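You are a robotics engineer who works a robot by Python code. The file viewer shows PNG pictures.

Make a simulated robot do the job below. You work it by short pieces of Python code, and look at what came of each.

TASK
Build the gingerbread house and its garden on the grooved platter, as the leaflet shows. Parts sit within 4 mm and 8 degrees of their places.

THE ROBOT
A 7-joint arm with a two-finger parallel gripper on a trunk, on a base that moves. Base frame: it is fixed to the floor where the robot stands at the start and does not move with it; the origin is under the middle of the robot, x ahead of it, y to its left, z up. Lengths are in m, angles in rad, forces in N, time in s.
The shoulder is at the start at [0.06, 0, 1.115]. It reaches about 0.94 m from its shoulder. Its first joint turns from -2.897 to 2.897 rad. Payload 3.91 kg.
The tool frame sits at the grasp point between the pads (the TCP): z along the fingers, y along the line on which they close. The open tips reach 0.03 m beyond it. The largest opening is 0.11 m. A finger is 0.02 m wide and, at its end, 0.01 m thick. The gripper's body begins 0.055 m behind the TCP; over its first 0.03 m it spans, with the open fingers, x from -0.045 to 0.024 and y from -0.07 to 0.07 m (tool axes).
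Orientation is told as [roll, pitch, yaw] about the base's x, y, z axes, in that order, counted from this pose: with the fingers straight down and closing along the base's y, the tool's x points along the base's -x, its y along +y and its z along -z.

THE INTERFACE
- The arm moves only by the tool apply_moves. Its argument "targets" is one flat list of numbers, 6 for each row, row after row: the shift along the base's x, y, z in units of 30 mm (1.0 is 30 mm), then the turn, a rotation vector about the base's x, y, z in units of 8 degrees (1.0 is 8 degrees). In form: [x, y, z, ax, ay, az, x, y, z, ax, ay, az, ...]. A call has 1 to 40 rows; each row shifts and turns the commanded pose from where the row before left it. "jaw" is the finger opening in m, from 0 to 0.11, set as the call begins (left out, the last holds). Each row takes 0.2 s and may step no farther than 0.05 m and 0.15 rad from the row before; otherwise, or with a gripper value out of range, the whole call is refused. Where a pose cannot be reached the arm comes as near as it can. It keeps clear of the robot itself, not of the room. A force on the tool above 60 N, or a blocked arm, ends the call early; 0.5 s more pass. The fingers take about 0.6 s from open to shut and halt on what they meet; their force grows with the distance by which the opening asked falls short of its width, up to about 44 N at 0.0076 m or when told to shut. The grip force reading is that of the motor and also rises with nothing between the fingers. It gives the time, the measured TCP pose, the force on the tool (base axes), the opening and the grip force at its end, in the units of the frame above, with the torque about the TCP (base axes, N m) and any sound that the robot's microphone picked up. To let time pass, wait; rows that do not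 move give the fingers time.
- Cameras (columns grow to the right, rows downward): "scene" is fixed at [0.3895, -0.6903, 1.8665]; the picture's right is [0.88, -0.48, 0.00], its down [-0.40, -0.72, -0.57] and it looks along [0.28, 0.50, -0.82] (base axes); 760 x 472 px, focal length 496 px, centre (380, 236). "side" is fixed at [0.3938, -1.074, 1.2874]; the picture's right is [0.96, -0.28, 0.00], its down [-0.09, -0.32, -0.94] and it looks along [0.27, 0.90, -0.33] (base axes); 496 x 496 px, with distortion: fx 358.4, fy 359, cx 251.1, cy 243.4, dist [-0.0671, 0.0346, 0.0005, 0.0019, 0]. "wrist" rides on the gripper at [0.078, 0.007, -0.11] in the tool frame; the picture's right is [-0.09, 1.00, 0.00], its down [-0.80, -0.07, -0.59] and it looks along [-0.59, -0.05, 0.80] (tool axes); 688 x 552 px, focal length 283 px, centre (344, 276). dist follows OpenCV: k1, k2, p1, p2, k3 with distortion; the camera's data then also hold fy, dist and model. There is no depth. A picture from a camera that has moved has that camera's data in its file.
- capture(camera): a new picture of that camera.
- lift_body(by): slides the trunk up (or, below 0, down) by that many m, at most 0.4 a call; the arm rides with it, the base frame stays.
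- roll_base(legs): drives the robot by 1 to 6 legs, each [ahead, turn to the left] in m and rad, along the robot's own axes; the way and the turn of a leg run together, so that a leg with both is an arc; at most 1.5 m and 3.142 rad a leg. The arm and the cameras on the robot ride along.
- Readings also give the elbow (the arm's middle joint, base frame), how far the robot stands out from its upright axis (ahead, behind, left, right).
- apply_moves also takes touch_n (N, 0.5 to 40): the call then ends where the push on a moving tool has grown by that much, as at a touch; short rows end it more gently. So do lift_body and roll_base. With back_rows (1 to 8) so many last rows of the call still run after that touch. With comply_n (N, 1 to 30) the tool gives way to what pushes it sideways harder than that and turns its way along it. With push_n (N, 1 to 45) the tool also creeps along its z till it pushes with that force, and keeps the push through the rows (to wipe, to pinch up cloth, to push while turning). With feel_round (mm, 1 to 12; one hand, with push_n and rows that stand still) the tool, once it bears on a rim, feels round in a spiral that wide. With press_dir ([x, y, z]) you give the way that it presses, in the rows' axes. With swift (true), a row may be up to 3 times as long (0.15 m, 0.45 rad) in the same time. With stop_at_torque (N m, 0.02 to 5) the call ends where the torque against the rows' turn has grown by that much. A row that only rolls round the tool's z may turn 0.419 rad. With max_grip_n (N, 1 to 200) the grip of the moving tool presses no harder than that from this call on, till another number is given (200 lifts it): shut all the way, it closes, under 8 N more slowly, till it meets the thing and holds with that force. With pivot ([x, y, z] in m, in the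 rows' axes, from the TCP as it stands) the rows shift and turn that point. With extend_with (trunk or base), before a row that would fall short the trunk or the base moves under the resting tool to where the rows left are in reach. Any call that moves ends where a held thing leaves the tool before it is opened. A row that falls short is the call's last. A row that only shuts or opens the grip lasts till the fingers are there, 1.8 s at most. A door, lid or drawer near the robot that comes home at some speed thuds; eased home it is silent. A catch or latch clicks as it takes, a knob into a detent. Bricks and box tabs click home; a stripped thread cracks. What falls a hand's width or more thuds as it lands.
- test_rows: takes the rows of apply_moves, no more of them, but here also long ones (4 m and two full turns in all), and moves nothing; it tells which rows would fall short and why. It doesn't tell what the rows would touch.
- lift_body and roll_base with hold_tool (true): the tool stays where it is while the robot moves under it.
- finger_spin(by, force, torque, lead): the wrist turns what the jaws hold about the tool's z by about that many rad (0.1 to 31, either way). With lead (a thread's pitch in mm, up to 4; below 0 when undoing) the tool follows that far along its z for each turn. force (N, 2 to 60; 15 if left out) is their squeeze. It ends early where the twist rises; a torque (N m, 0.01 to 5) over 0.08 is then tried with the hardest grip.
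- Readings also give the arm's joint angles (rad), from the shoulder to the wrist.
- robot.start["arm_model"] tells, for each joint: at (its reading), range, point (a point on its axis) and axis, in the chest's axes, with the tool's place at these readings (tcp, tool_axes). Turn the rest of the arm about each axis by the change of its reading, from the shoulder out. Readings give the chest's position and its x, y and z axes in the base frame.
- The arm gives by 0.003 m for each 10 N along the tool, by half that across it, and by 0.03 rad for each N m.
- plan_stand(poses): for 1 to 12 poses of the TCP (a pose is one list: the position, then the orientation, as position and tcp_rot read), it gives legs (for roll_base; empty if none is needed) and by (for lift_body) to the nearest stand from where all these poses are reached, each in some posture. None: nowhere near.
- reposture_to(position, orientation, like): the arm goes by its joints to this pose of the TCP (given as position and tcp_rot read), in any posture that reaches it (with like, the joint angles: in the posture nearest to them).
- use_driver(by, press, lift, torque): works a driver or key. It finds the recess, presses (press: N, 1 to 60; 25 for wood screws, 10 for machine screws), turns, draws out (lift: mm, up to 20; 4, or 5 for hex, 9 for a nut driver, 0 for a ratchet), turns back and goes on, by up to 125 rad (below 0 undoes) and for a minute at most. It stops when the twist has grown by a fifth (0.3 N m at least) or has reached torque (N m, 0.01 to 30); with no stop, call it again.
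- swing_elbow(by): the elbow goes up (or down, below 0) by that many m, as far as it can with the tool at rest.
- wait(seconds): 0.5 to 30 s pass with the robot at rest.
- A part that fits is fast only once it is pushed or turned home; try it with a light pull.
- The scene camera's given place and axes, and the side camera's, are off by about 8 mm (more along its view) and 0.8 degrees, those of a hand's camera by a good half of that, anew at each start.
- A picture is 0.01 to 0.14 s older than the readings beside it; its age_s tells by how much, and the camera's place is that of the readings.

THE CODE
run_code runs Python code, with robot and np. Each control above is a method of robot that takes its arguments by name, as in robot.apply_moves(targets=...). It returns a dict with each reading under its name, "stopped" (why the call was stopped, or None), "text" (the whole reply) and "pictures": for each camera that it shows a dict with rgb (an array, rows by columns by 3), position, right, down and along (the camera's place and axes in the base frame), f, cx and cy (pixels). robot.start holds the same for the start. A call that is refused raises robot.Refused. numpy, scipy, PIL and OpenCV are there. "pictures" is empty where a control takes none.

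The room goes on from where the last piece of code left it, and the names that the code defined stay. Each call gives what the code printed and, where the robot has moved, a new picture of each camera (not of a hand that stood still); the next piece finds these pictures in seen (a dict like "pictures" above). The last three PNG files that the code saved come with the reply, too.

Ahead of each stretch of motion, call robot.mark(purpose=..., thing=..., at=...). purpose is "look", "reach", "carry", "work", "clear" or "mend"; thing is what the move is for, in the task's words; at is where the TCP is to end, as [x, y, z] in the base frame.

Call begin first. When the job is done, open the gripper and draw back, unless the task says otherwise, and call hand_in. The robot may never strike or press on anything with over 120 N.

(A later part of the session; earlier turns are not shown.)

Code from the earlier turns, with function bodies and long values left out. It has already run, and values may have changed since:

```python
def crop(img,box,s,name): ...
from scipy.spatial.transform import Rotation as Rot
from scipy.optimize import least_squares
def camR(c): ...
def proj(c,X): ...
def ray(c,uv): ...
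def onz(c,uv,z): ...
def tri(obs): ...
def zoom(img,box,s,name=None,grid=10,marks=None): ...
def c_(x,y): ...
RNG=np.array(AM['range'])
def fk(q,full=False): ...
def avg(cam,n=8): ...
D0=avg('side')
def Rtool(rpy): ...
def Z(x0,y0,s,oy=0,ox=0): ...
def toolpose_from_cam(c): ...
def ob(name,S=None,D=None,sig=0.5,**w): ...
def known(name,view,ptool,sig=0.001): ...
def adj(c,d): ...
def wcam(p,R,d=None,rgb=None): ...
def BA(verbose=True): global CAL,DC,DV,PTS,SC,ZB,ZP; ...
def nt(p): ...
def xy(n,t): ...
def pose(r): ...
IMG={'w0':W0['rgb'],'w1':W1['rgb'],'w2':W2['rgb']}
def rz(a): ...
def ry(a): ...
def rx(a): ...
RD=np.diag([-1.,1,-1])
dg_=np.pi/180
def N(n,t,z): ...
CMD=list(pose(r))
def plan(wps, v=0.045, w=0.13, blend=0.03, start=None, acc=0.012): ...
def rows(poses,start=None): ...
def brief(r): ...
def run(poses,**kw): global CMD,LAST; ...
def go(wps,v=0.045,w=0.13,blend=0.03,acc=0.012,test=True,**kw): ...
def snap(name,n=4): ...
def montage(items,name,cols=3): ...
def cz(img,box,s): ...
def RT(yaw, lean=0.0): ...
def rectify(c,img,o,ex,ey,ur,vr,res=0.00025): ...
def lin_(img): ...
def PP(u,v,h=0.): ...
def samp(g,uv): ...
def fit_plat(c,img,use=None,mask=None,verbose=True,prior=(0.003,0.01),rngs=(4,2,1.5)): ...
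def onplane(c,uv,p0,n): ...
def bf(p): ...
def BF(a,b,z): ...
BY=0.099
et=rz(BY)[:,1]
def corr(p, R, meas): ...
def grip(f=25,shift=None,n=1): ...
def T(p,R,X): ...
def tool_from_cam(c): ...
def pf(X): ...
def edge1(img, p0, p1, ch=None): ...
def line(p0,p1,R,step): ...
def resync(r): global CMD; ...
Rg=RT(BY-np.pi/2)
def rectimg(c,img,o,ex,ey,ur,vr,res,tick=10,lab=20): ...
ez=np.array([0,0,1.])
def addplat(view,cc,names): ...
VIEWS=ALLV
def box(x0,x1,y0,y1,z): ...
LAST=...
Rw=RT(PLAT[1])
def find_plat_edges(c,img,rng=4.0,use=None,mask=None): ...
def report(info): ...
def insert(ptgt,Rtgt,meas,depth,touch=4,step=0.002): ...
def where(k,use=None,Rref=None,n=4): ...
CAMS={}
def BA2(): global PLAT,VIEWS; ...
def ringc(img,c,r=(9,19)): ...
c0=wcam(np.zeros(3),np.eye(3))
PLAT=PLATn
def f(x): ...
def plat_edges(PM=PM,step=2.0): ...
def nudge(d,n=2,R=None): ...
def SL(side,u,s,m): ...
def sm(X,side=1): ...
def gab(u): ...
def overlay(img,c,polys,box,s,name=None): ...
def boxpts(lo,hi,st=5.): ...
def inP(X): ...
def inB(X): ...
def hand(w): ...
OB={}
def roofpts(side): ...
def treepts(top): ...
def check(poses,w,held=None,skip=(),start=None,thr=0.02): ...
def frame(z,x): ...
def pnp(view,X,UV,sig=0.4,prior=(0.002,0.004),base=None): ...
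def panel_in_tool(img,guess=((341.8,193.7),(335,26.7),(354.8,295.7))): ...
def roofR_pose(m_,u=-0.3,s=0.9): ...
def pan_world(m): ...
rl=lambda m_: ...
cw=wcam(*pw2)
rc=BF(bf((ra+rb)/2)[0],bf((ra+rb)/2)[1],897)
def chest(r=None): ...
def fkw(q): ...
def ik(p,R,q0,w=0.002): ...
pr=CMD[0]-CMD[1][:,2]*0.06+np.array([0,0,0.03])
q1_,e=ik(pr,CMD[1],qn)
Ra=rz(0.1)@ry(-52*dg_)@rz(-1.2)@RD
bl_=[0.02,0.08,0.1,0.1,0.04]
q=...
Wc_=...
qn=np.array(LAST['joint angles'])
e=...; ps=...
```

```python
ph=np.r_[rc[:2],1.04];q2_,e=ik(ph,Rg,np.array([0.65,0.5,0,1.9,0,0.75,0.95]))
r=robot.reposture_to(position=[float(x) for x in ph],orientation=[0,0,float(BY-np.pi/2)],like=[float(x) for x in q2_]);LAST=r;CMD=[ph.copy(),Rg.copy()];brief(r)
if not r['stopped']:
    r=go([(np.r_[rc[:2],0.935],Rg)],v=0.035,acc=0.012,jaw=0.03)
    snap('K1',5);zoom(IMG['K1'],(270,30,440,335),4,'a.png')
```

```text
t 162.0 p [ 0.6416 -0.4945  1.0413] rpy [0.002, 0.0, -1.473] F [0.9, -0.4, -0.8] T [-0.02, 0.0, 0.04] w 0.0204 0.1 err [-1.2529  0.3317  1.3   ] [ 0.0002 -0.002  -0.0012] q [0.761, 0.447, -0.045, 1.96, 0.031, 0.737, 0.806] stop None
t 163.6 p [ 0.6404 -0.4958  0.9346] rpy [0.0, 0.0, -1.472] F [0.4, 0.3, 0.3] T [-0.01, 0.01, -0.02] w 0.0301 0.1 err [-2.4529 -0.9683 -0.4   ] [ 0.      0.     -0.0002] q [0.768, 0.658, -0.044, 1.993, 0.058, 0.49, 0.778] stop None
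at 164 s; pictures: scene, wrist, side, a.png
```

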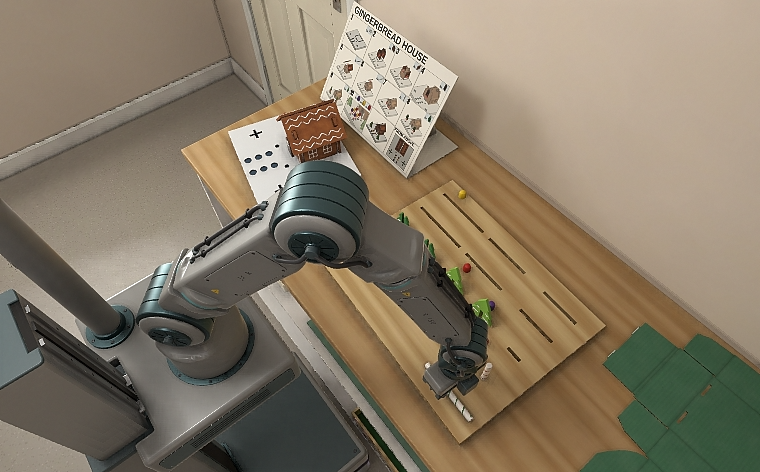

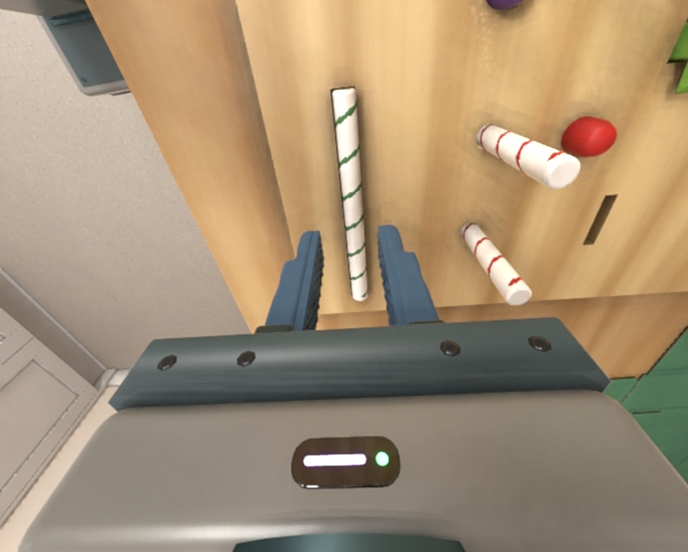

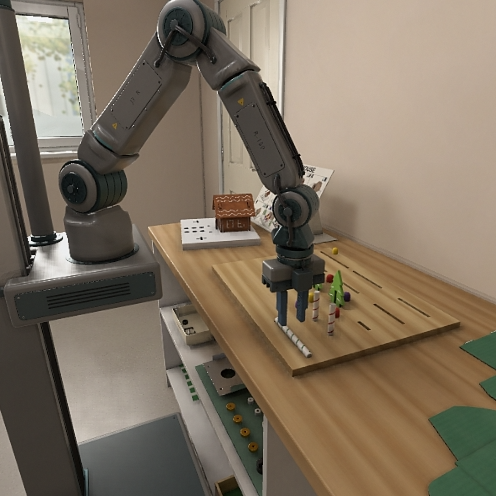

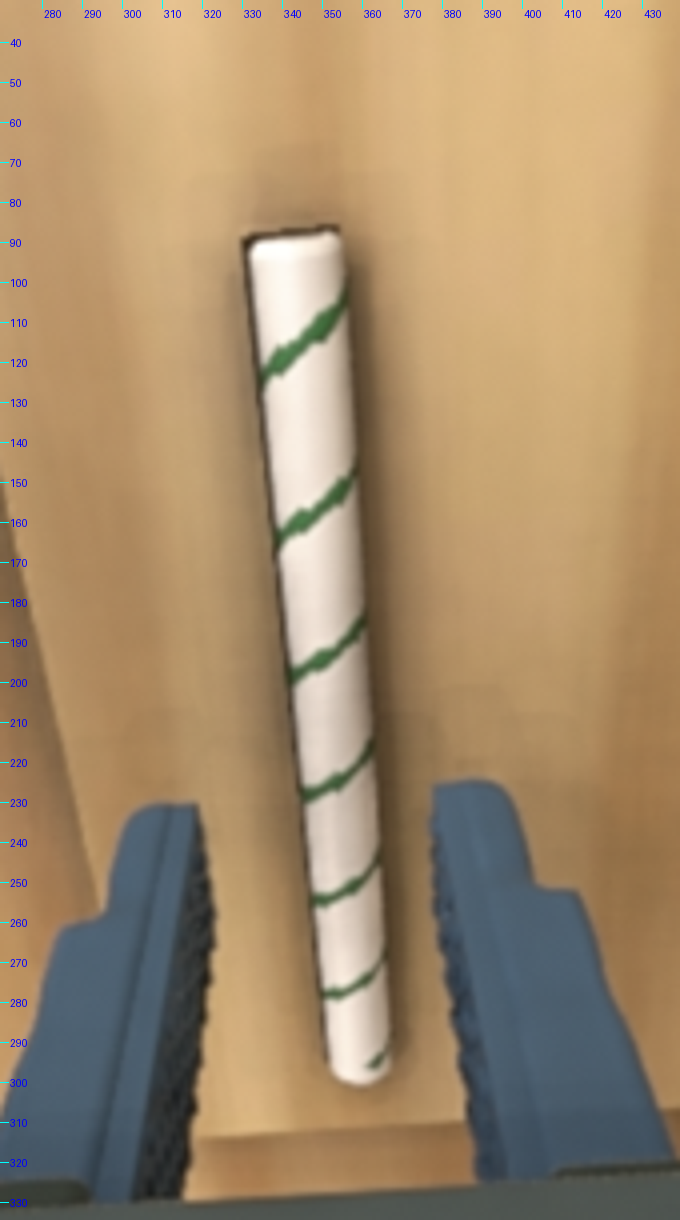

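```python
p,R=VIEWS['K1'];c=wcam(p,R);I=IMG['K1']
k1=Z(270,30,4)
print('slot',bf(onz(c,k1(241,236),ZB)),bf(onz(c,k1(340,225),ZB)))
for y in (100,135,175,210,240,268,288):
    xc=343+(y-90)*0.08
    a=edge1(I,(xc-16,y),(xc-4,y));b=edge1(I,(xc+4,y),(xc+16,y));A_=bf(onz(c,a,0.868));B_=bf(onz(c,b,0.868));print(y,(A_+B_)/2,B_[0]-A_[0])
print('ends',bf(onz(c,edge1(I,(343,86),(343,92)),0.871)),bf(onz(c,edge1(I,(359.5,296),(359.5,304)),0.872)))
ims=[]
for k in ('A1','H2','G1'):
    ims.append(rectimg(wcam(*VIEWS[k]),IMG[k],BF(590,0,0),-et,ez,(470,640),(845,895),0.14,tick=5,lab=10))
ims.append(rectimg(cw,IMG['w2'],BF(590,0,0),-et,ez,(470,640),(845,895),0.14,tick=5,lab=10))
montage(ims,'a.png',1)
zoom(D0['rgb'],(268,310,322,366),14,'b.png',grid=5,marks=proj(DC,[BF(590,-627,z) for z in(864.8,868,871,874)]))
```

```text
slot [ 583.3619 -485.4907  864.7716] [ 596.4178 -485.4414  864.7716]
100 [ 590.4061 -491.0275  868.    ] 11.687450428814145
135 [ 590.5996 -507.8904  868.    ] 11.913552561399115
175 [ 590.6742 -530.1335  868.    ] 11.91399803256877
210 [ 590.8594 -552.8574  868.    ] 12.057570782706875
240 [ 590.8878 -575.3444  868.    ] 12.079073935888687
268 [ 590.6639 -599.4257  868.    ] 11.490785040436094
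288 [ 590.986  -618.8945  868.    ] 11.930707451162789
ends [ 590.3977 -485.989   871.    ] [ 590.7095 -628.5889  872.    ]
at 164 s; pictures: a.png, b.png
```

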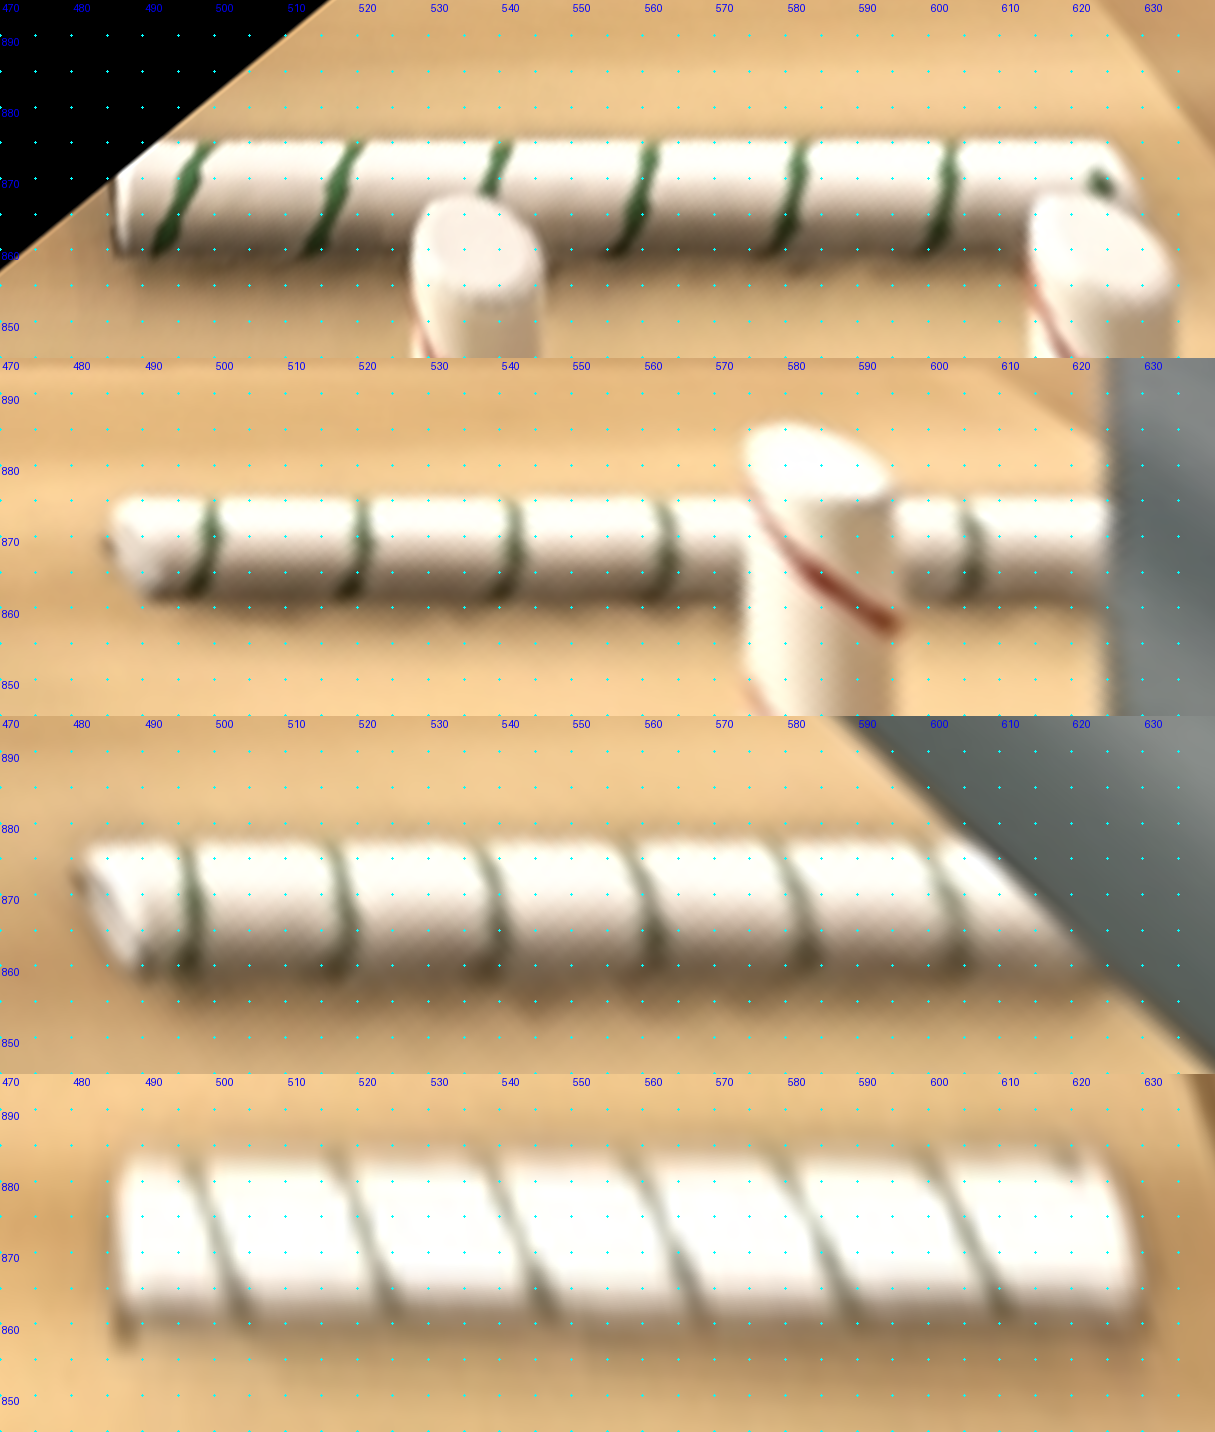

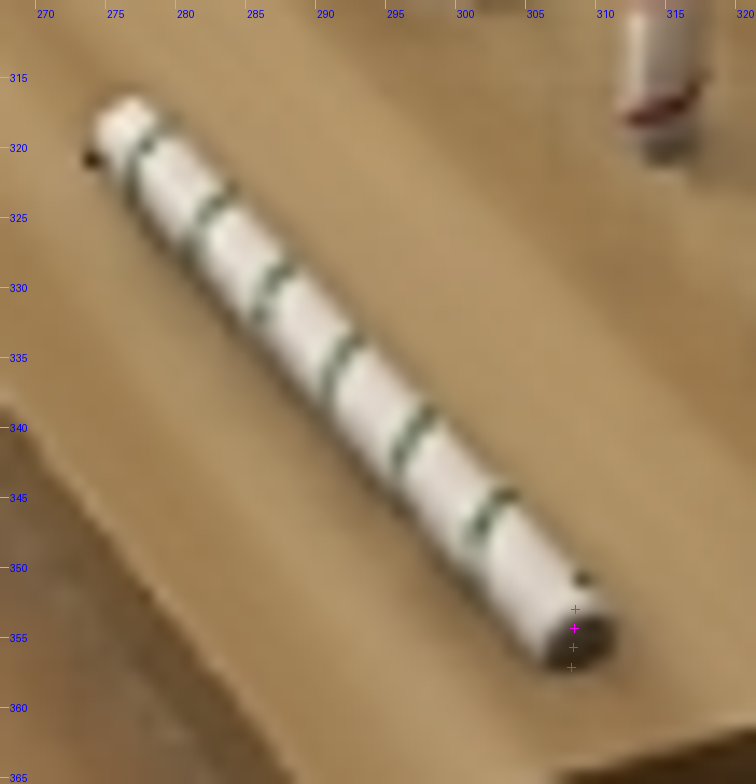

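```python
tg=BF(590.7,-557.3,895.8)
pc,Rc=corr(tg,RT(BY+0.003-np.pi/2),(p,R))
r=go([(pc+[0,0,0.012],Rc)],v=0.015,acc=0.008,jaw=0.024)
r=run(line(CMD[0],pc,Rc,0.003),touch_n=3)
snap('K2',4);I=IMG['K2'];p,R=VIEWS['K2'];c=wcam(p,R);zoom(I,(280,40,430,335),4,'a.png');print(bf(p))
```

```text
t 164.8 p [ 0.6462 -0.4943  0.9074] rpy [0.0, 0.002, -1.472] F [-0.4, 0.2, -0.4] T [-0.02, 0.01, -0.01] w 0.0243 0.0 err [ 0.8569  0.9191 -0.8   ] [ 0.002   0.0002 -0.0034] q [0.761, 0.723, -0.04, 1.976, 0.065, 0.445, 0.778] stop None
t 166.1 p [ 0.6441 -0.4948  0.8949] rpy [0.0, 0.002, -1.472] F [-0.1, 0.0, -0.5] T [0.01, 0.0, 0.01] w 0.0243 0.0 err [-1.2431  0.4191 -1.3   ] [ 0.002   0.0002 -0.0034] q [0.763, 0.749, -0.04, 1.972, 0.068, 0.424, 0.777] stop None
[ 592.0409 -556.039   894.9   ]
at 166 s; pictures: scene, wrist, side, a.png
```

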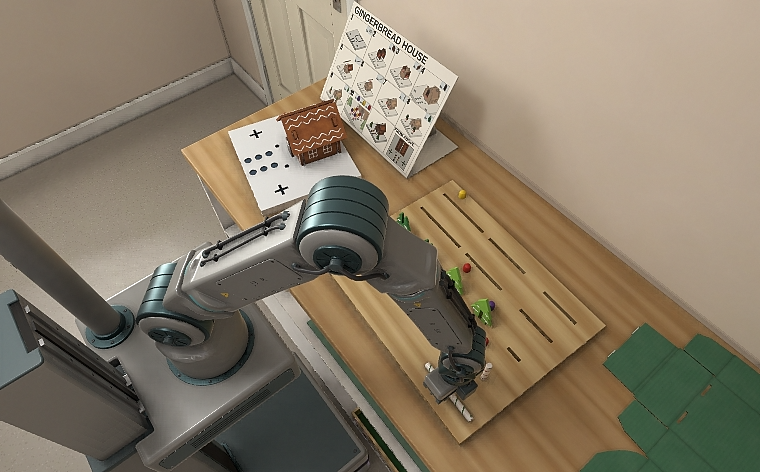

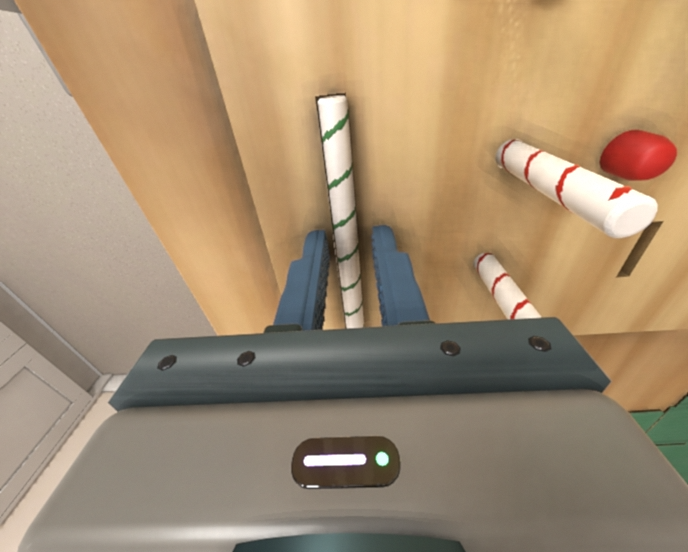

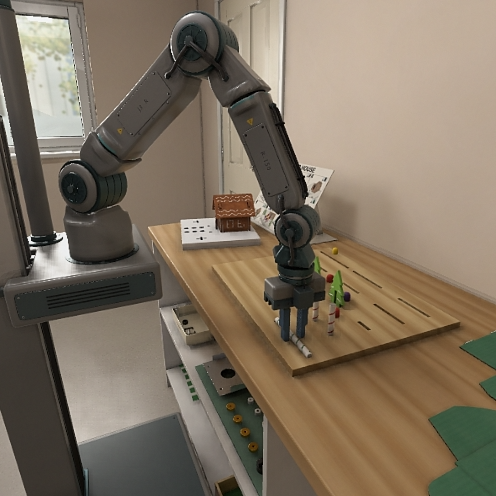

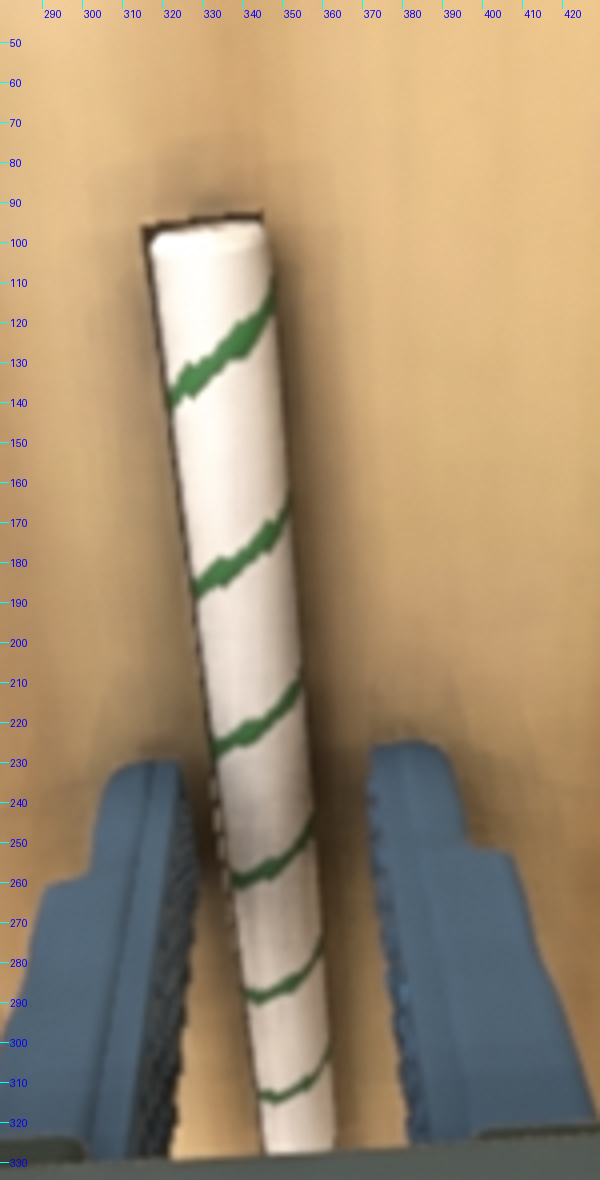

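```python
n_=(onz(c,(331.8,103),0.8688)-p)@R;f_=(onz(c,(354.2,324),0.8688)-p)@R;sl=(n_[1]-f_[1])/(n_[0]-f_[0]);y0=n_[1]-sl*n_[0];print(sl,y0)
pc=CMD[0]+CMD[1][:,1]*y0;Rc=CMD[1]@rz(sl*0.7)
r=run([(pc,Rc)]*5,jaw=0.0,max_grip_n=18)
snap('K3',3);p3=pose(r)[0]
if 0.009<r['width']<0.014:
    robot.mark(purpose="carry",thing="ridge rod",at=list(PP(0,0,162)))
    W2=[(CMD[0]+[0,0,0.06],CMD[1]),(BF(600,-400,1040),RT(BY-1.3)),(PP(-15,-90,215),RT(PLAT[1]-0.1)),(PP(0,0,205),Rw),(PP(0,0,176),Rw)]
    ROD=boxpts((-71,-6,21),(71,6,33),4);bl_=[0.025,0.08,0.05,0.015]
    check(plan(W2,blend=bl_,v=0.04,acc=0.008),12,ROD,skip=['board'])
    r=go(W2,blend=bl_,v=0.04,acc=0.008)
    m=where('K5',['cL','cR','L2','L3','R2','R3','xL','xR','eL','eR','eB'],Rw,6);montage([zoom(IMG[k],(270,40,430,335),4) for k in('K3','K5')],'a.png',2)
```

```text
-0.003811865259449772 -0.001967602575126597
t 167.3 p [ 0.6444 -0.4959  0.8961] rpy [0.002, -0.001, -1.464] F [0.4, 0.8, 0.9] T [0.01, 0.01, -0.01] w 0.011 19.4 err [ 1.0142 -0.4801 -0.1   ] [-0.0008 -0.0021  0.0019] q [0.768, 0.747, -0.037, 1.976, 0.065, 0.419, 0.766] stop None
   ['mean force: [-0.13, -0.16, 0.41]']
clearances <20mm: {'house': (np.float64(14.1), 'row 27/27', array([-8.,  2., 33.])), 'roofL': (np.float64(11.2), 'row 27/27', array([71.,  6., 33.])), 'roofR': (np.float64(11.2), 'row 27/27', array([-71.,  -6.,  33.]))}
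t 173.2 p [0.7026 0.2685 1.0514] rpy [0.001, 0.003, -0.083] F [-0.8, 0.3, 0.2] T [0.01, 0.0, -0.03] w 0.0109 19.2 err [-0.5876  2.7868  0.1741] [ 0.0012  0.0029 -0.0029] q [-0.482, 0.904, 0.403, 1.129, -0.339, 1.169, 1.117] stop None
K5 n 196 mad 0.09 d [-0.5556 -0.9173 -0.5811] tool in platter [ -0.9886   1.7635 175.8127] [ 0.0013  0.0001 -0.0034]
at 173 s; pictures: scene, wrist, side, a.png
```

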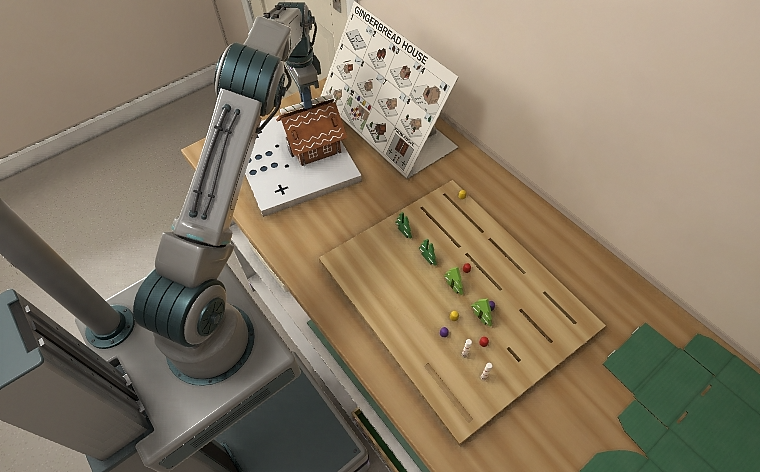

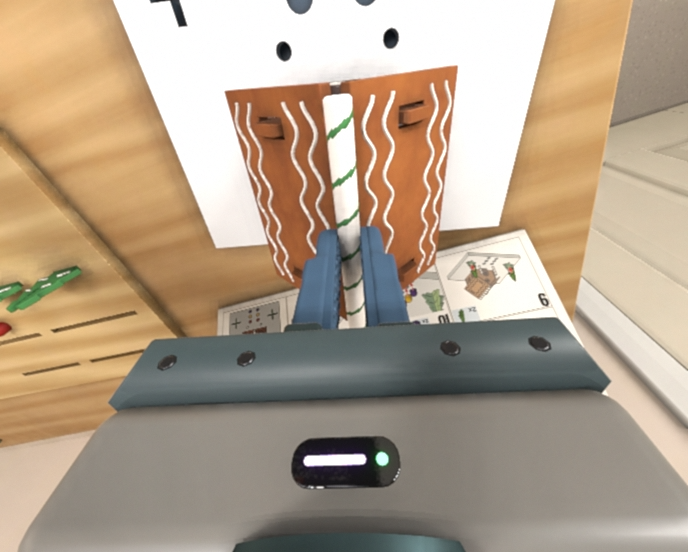

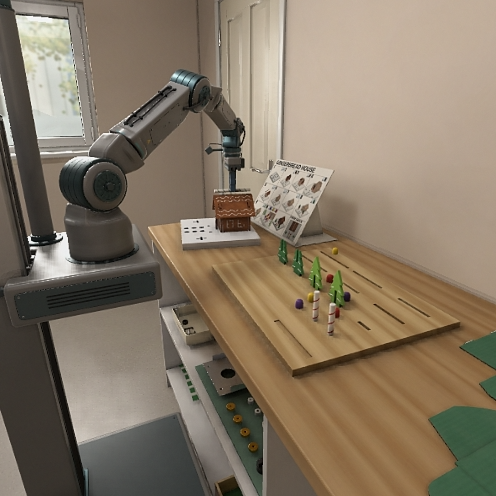

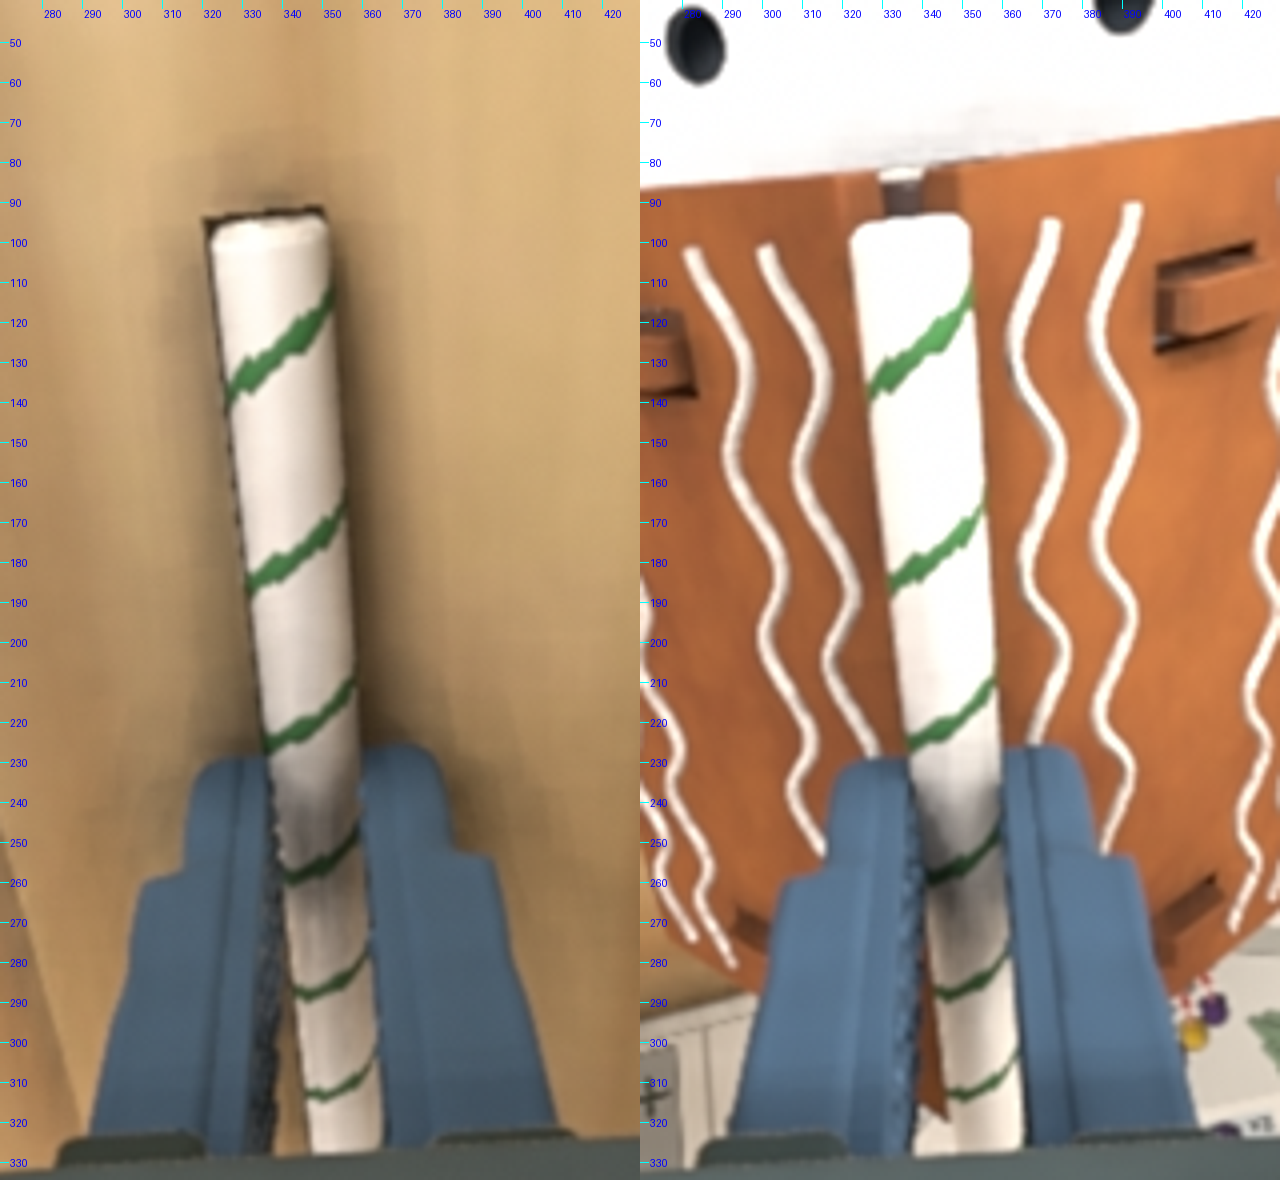

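```python
cc=CAMS['K5'];k5=Z(270,40,4,0,640)
print('inner corners',pf(onz(cc,k5(880,175),PP(0,0,127)[2])),pf(onz(cc,k5(922,170),PP(0,0,127)[2])),'outer',pf(onz(cc,k5(836,175),PP(0,0,131.7)[2])),pf(onz(cc,k5(960,163),PP(0,0,131.7)[2])))
print('rod in tool',onz(c0,(337,93.7),0.027)*1000,onz(c0,(337.3,103),0.027)*1000,onz(c0,(355.8,324),0.027)*1000)
overlay(IMG['K5'],cc,[np.array([SL(sd,u,s,6.2) for u,s in[(-75,2.6),(75,2.6),(75,100.4),(-75,100.4),(-75,2.6)]]) for sd in(1,-1)],(210,50,480,330),4,'a.png')
```

```text
inner corners [[-75.2167  -1.5049 127.    ]] [[-75.2439   3.3557 127.    ]] outer [[-75.8339  -6.1452 131.7   ]] [[-75.6572   7.7295 131.7   ]]
rod in tool [71.2427  0.1902 27.    ] [68.0317 -0.0194 27.    ] [-61.4405  -0.7028  27.    ]
at 173 s; pictures: a.png
```

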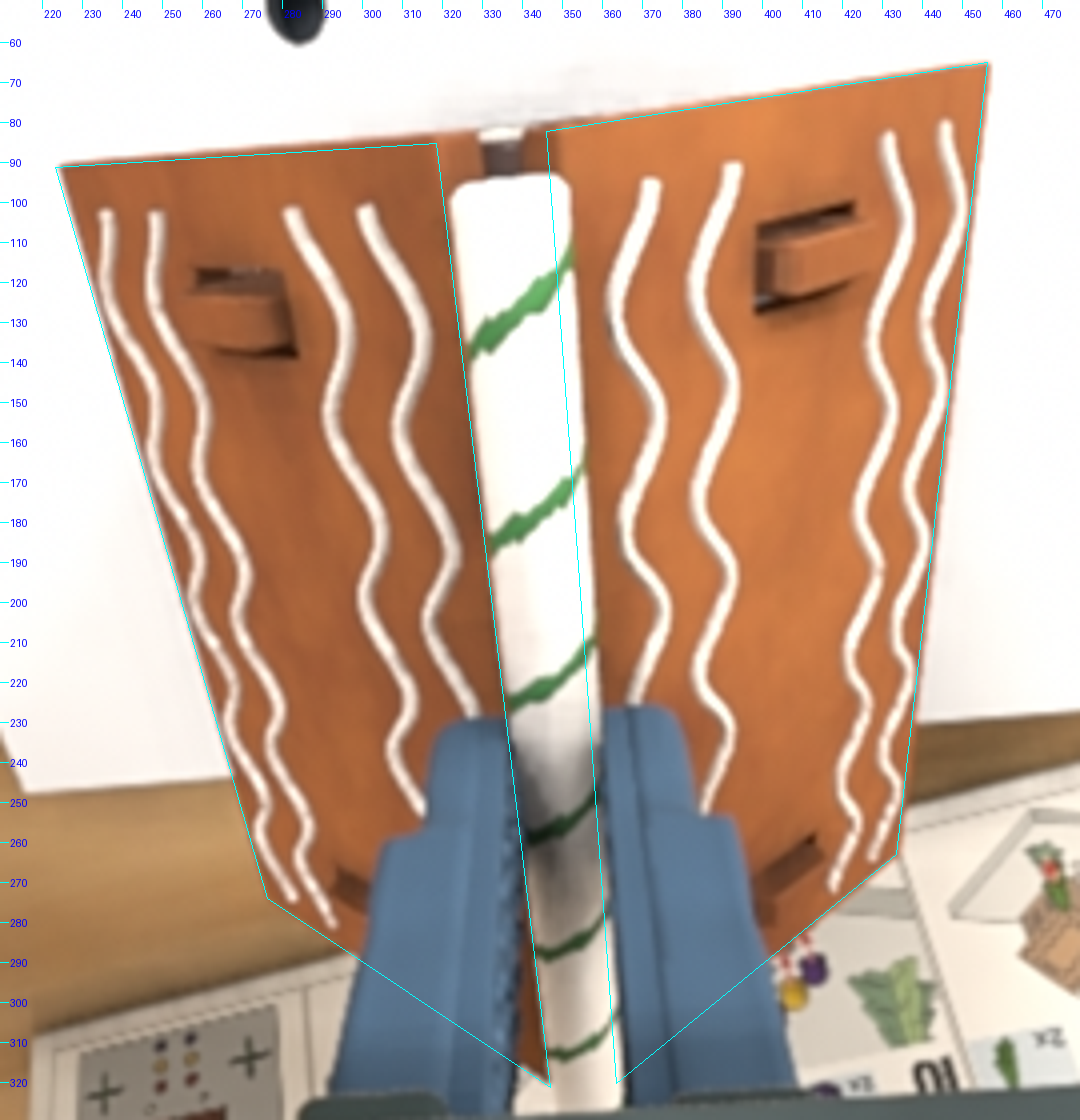

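```python
r=insert(PP(0.2,0.8,171),RT(PLAT[1]+0.003),m,0.014,touch=2,step=0.001)
m=where('K6',['cL','cR','L2','L3','R2','R3','xL','xR','eL','eR','eB'],Rw,4)
zoom(IMG['K6'],(270,40,430,335),4,'a.png')
```

```text
t 176.7 p [0.7054 0.2661 1.0371] rpy [0.002, 0.003, -0.076] F [-0.2, -0.4, 0.2] T [0.01, -0.02, -0.02] w 0.0109 20.0 err [0. 0. 0.] [0. 0. 0.] q [-0.48, 0.918, 0.398, 1.141, -0.342, 1.145, 1.108] stop stopped in row 15: the force on the tool changed by as much as was asked; the commanded pose now lies on the row's line, as far along as the tool got
   ["stopped in row 15: the force on the tool changed by as much as was asked; the commanded pose now lies on the row's line, as far along as the tool got"]
K6 n 181 mad 0.09 d [-1.3553 -0.069   0.8808] tool in platter [  1.0996   0.3015 162.9563] [0.0009 0.0005 0.0047]
at 177 s; pictures: scene, wrist, side, a.png
```

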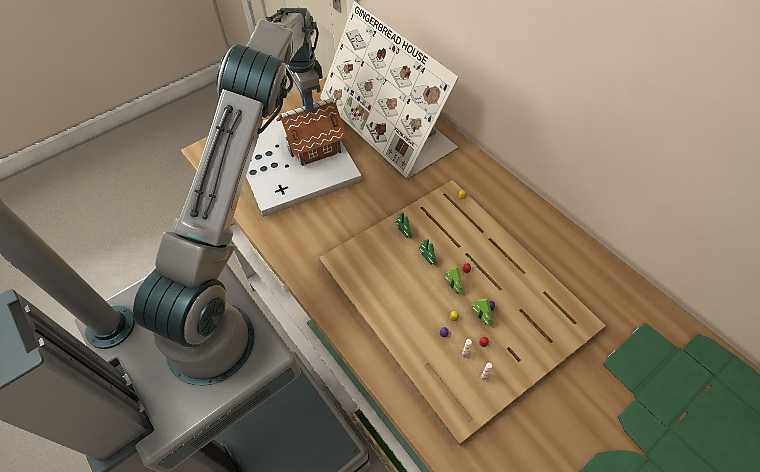

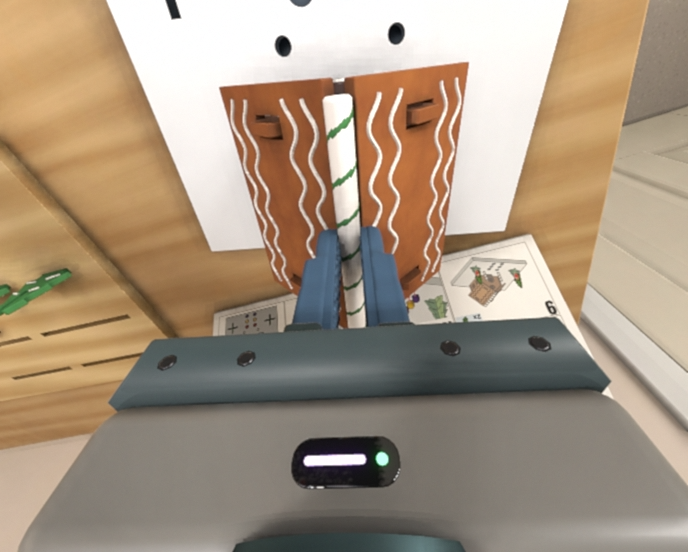

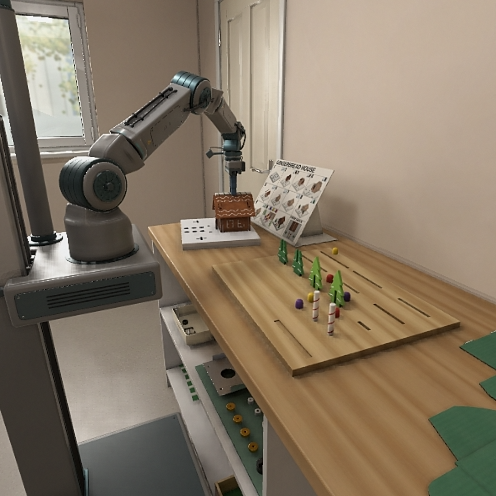

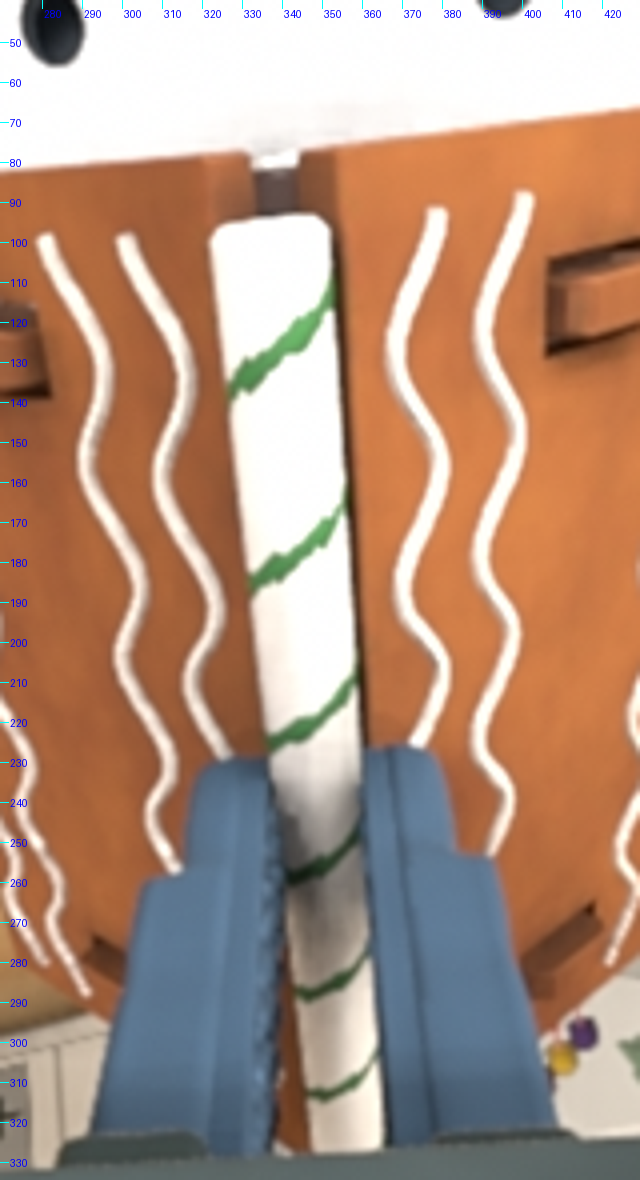

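```python
robot.mark(purpose="clear",thing="ridge rod",at=list(CMD[0]+[0,0,0.04]))
r=run([(CMD[0],CMD[1])]*3,jaw=0.0148)
snap('K7',3)
OB['rod']=inP(boxpts((-71,-5.5,127),(71,5.5,139),4))
LC=28*dg_;Rc_b=RT(BY,LC);Rc_p=RT(PLAT[1],LC)
def cane_pose(t_,a_=670.5): return BF(a_,t_,916.4)-Rc_b@np.array([0,0,0.02])
cp=cane_pose(-515.6)
W1=[(CMD[0]+[0,0,0.04],CMD[1]),(PP(-40,-130,200),RT(PLAT[1],5*dg_)),(cp+[0,0.06,0.10],RT(BY,LC-0.05)),(cp+[0,0,0.045],Rc_b)]
bl_=[0.015,0.08,0.04]
check(plan(W1,blend=bl_),24)
robot.mark(purpose="reach",thing="first candy cane",at=list(cp))
r=go(W1,blend=bl_,acc=0.009,jaw=0.026)
snap('C1',5);montage([zoom(IMG['K7'],(270,40,430,335),4),zoom(IMG['C1'],(270,40,430,335),4)],'a.png',2)
```

```text
t 177.4 p [0.7054 0.2665 1.0368] rpy [0.002, 0.003, -0.076] F [0.7, 0.2, 0.5] T [-0.01, -0.02, 0.0] w 0.015 0.0 err [ 0.   0.4 -0.3] [0. 0. 0.] q [-0.48, 0.92, 0.398, 1.14, -0.342, 1.147, 1.108] stop None
   ['mean force: [0.0, -0.31, 0.21]']
clearances <20mm: {'house': (np.float64(12.6), 'row 1/22', array([-10., -12.,  30.])), 'roofL': (np.float64(6.5), 'row 1/22', array([-10.,  12.,  30.])), 'cane1': (np.float64(14.5), 'row 22/22', array([10., 12., 30.])), 'roofR': (np.float64(5.6), 'row 1/22', array([-10., -12.,  30.])), 'rod': (np.float64(5.9), 'row 1/22', array([-10., -12.,  30.]))}
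t 182.5 p [ 0.7084 -0.4489  0.9815] rpy [-0.001, -0.492, 0.103] F [-0.4, -0.1, 0.6] T [0.02, -0.02, -0.01] w 0.0259 0.0 err [-0.4345 -1.1677  2.441 ] [-0.0005 -0.0034  0.0035] q [1.297, 0.635, 0.634, 2.147, -0.253, 0.094, -0.527] stop None
at 182 s; pictures: scene, wrist, side, a.png
```

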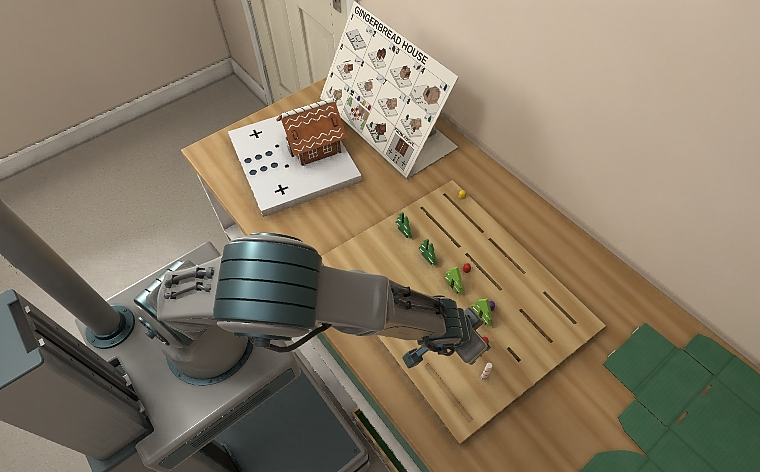

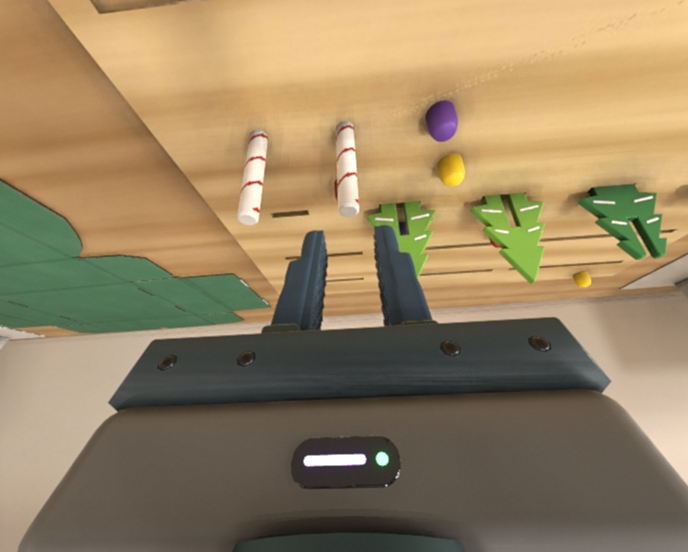

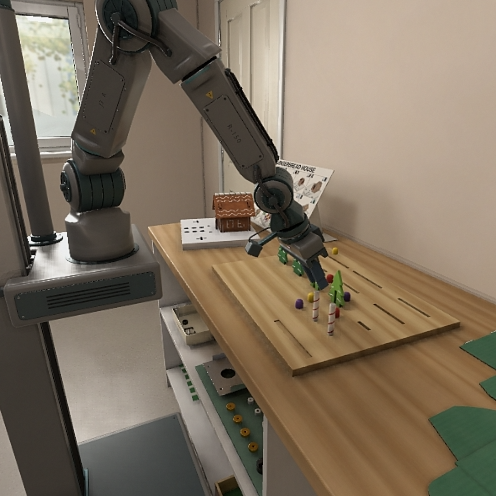

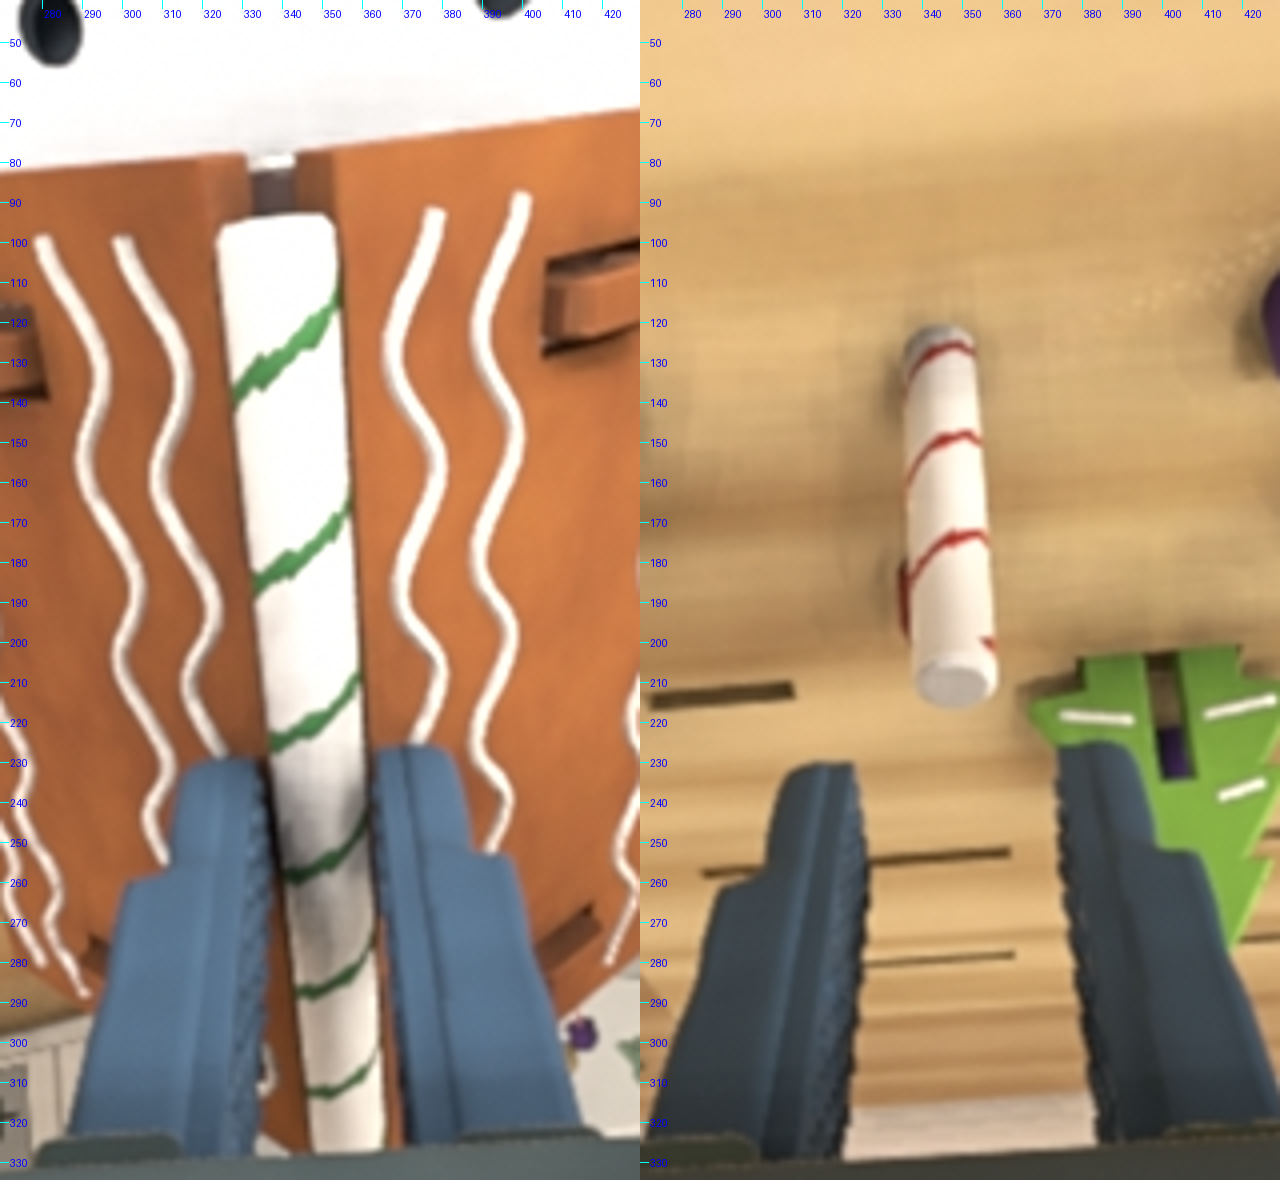

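```python
p,R=VIEWS['C1'];c=wcam(p,R)
top=onz(c,(347.5,210.6),0.9344);print(bf(top),bf(onz(c,(344.6,120.3),ZB)),bf(onz(c,(248.7,218.5),0.9344)),bf(p))
LC=22*dg_;Rc_b=RT(BY,LC);Rc_p=RT(PLAT[1],LC)
cp=cane_pose(bf(top)[1],(bf(top)[0]+670.5)/2)
pc,Rc=corr(cp,Rc_b,(p,R))
r=go([(pc+[0,0,0.025],Rc),(pc,Rc)],v=0.018,acc=0.008,blend=0.008)
snap('C2',5);zoom(IMG['C2'],(280,130,430,335),5,'a.png');print(bf(pose(r)[0]))
```

```text
[ 671.8879 -517.0756  934.4   ] [ 665.2647 -515.9112  864.7716] [ 672.1759 -576.1996  934.4   ] [ 660.5628 -516.7191  981.5   ]
t 183.8 p [ 0.7115 -0.4467  0.9318] rpy [-0.006, -0.38, 0.098] F [-0.3, 0.1, 0.6] T [0.04, 0.0, 0.03] w 0.0259 0.1 err [-0.4934  1.0768 -0.7026] [-0.0061  0.0001  0.0004] q [1.091, 0.703, 0.433, 2.091, -0.265, 0.105, -0.473] stop None
[ 663.865  -514.8362  931.8   ]
at 184 s; pictures: scene, wrist, side, a.png
```

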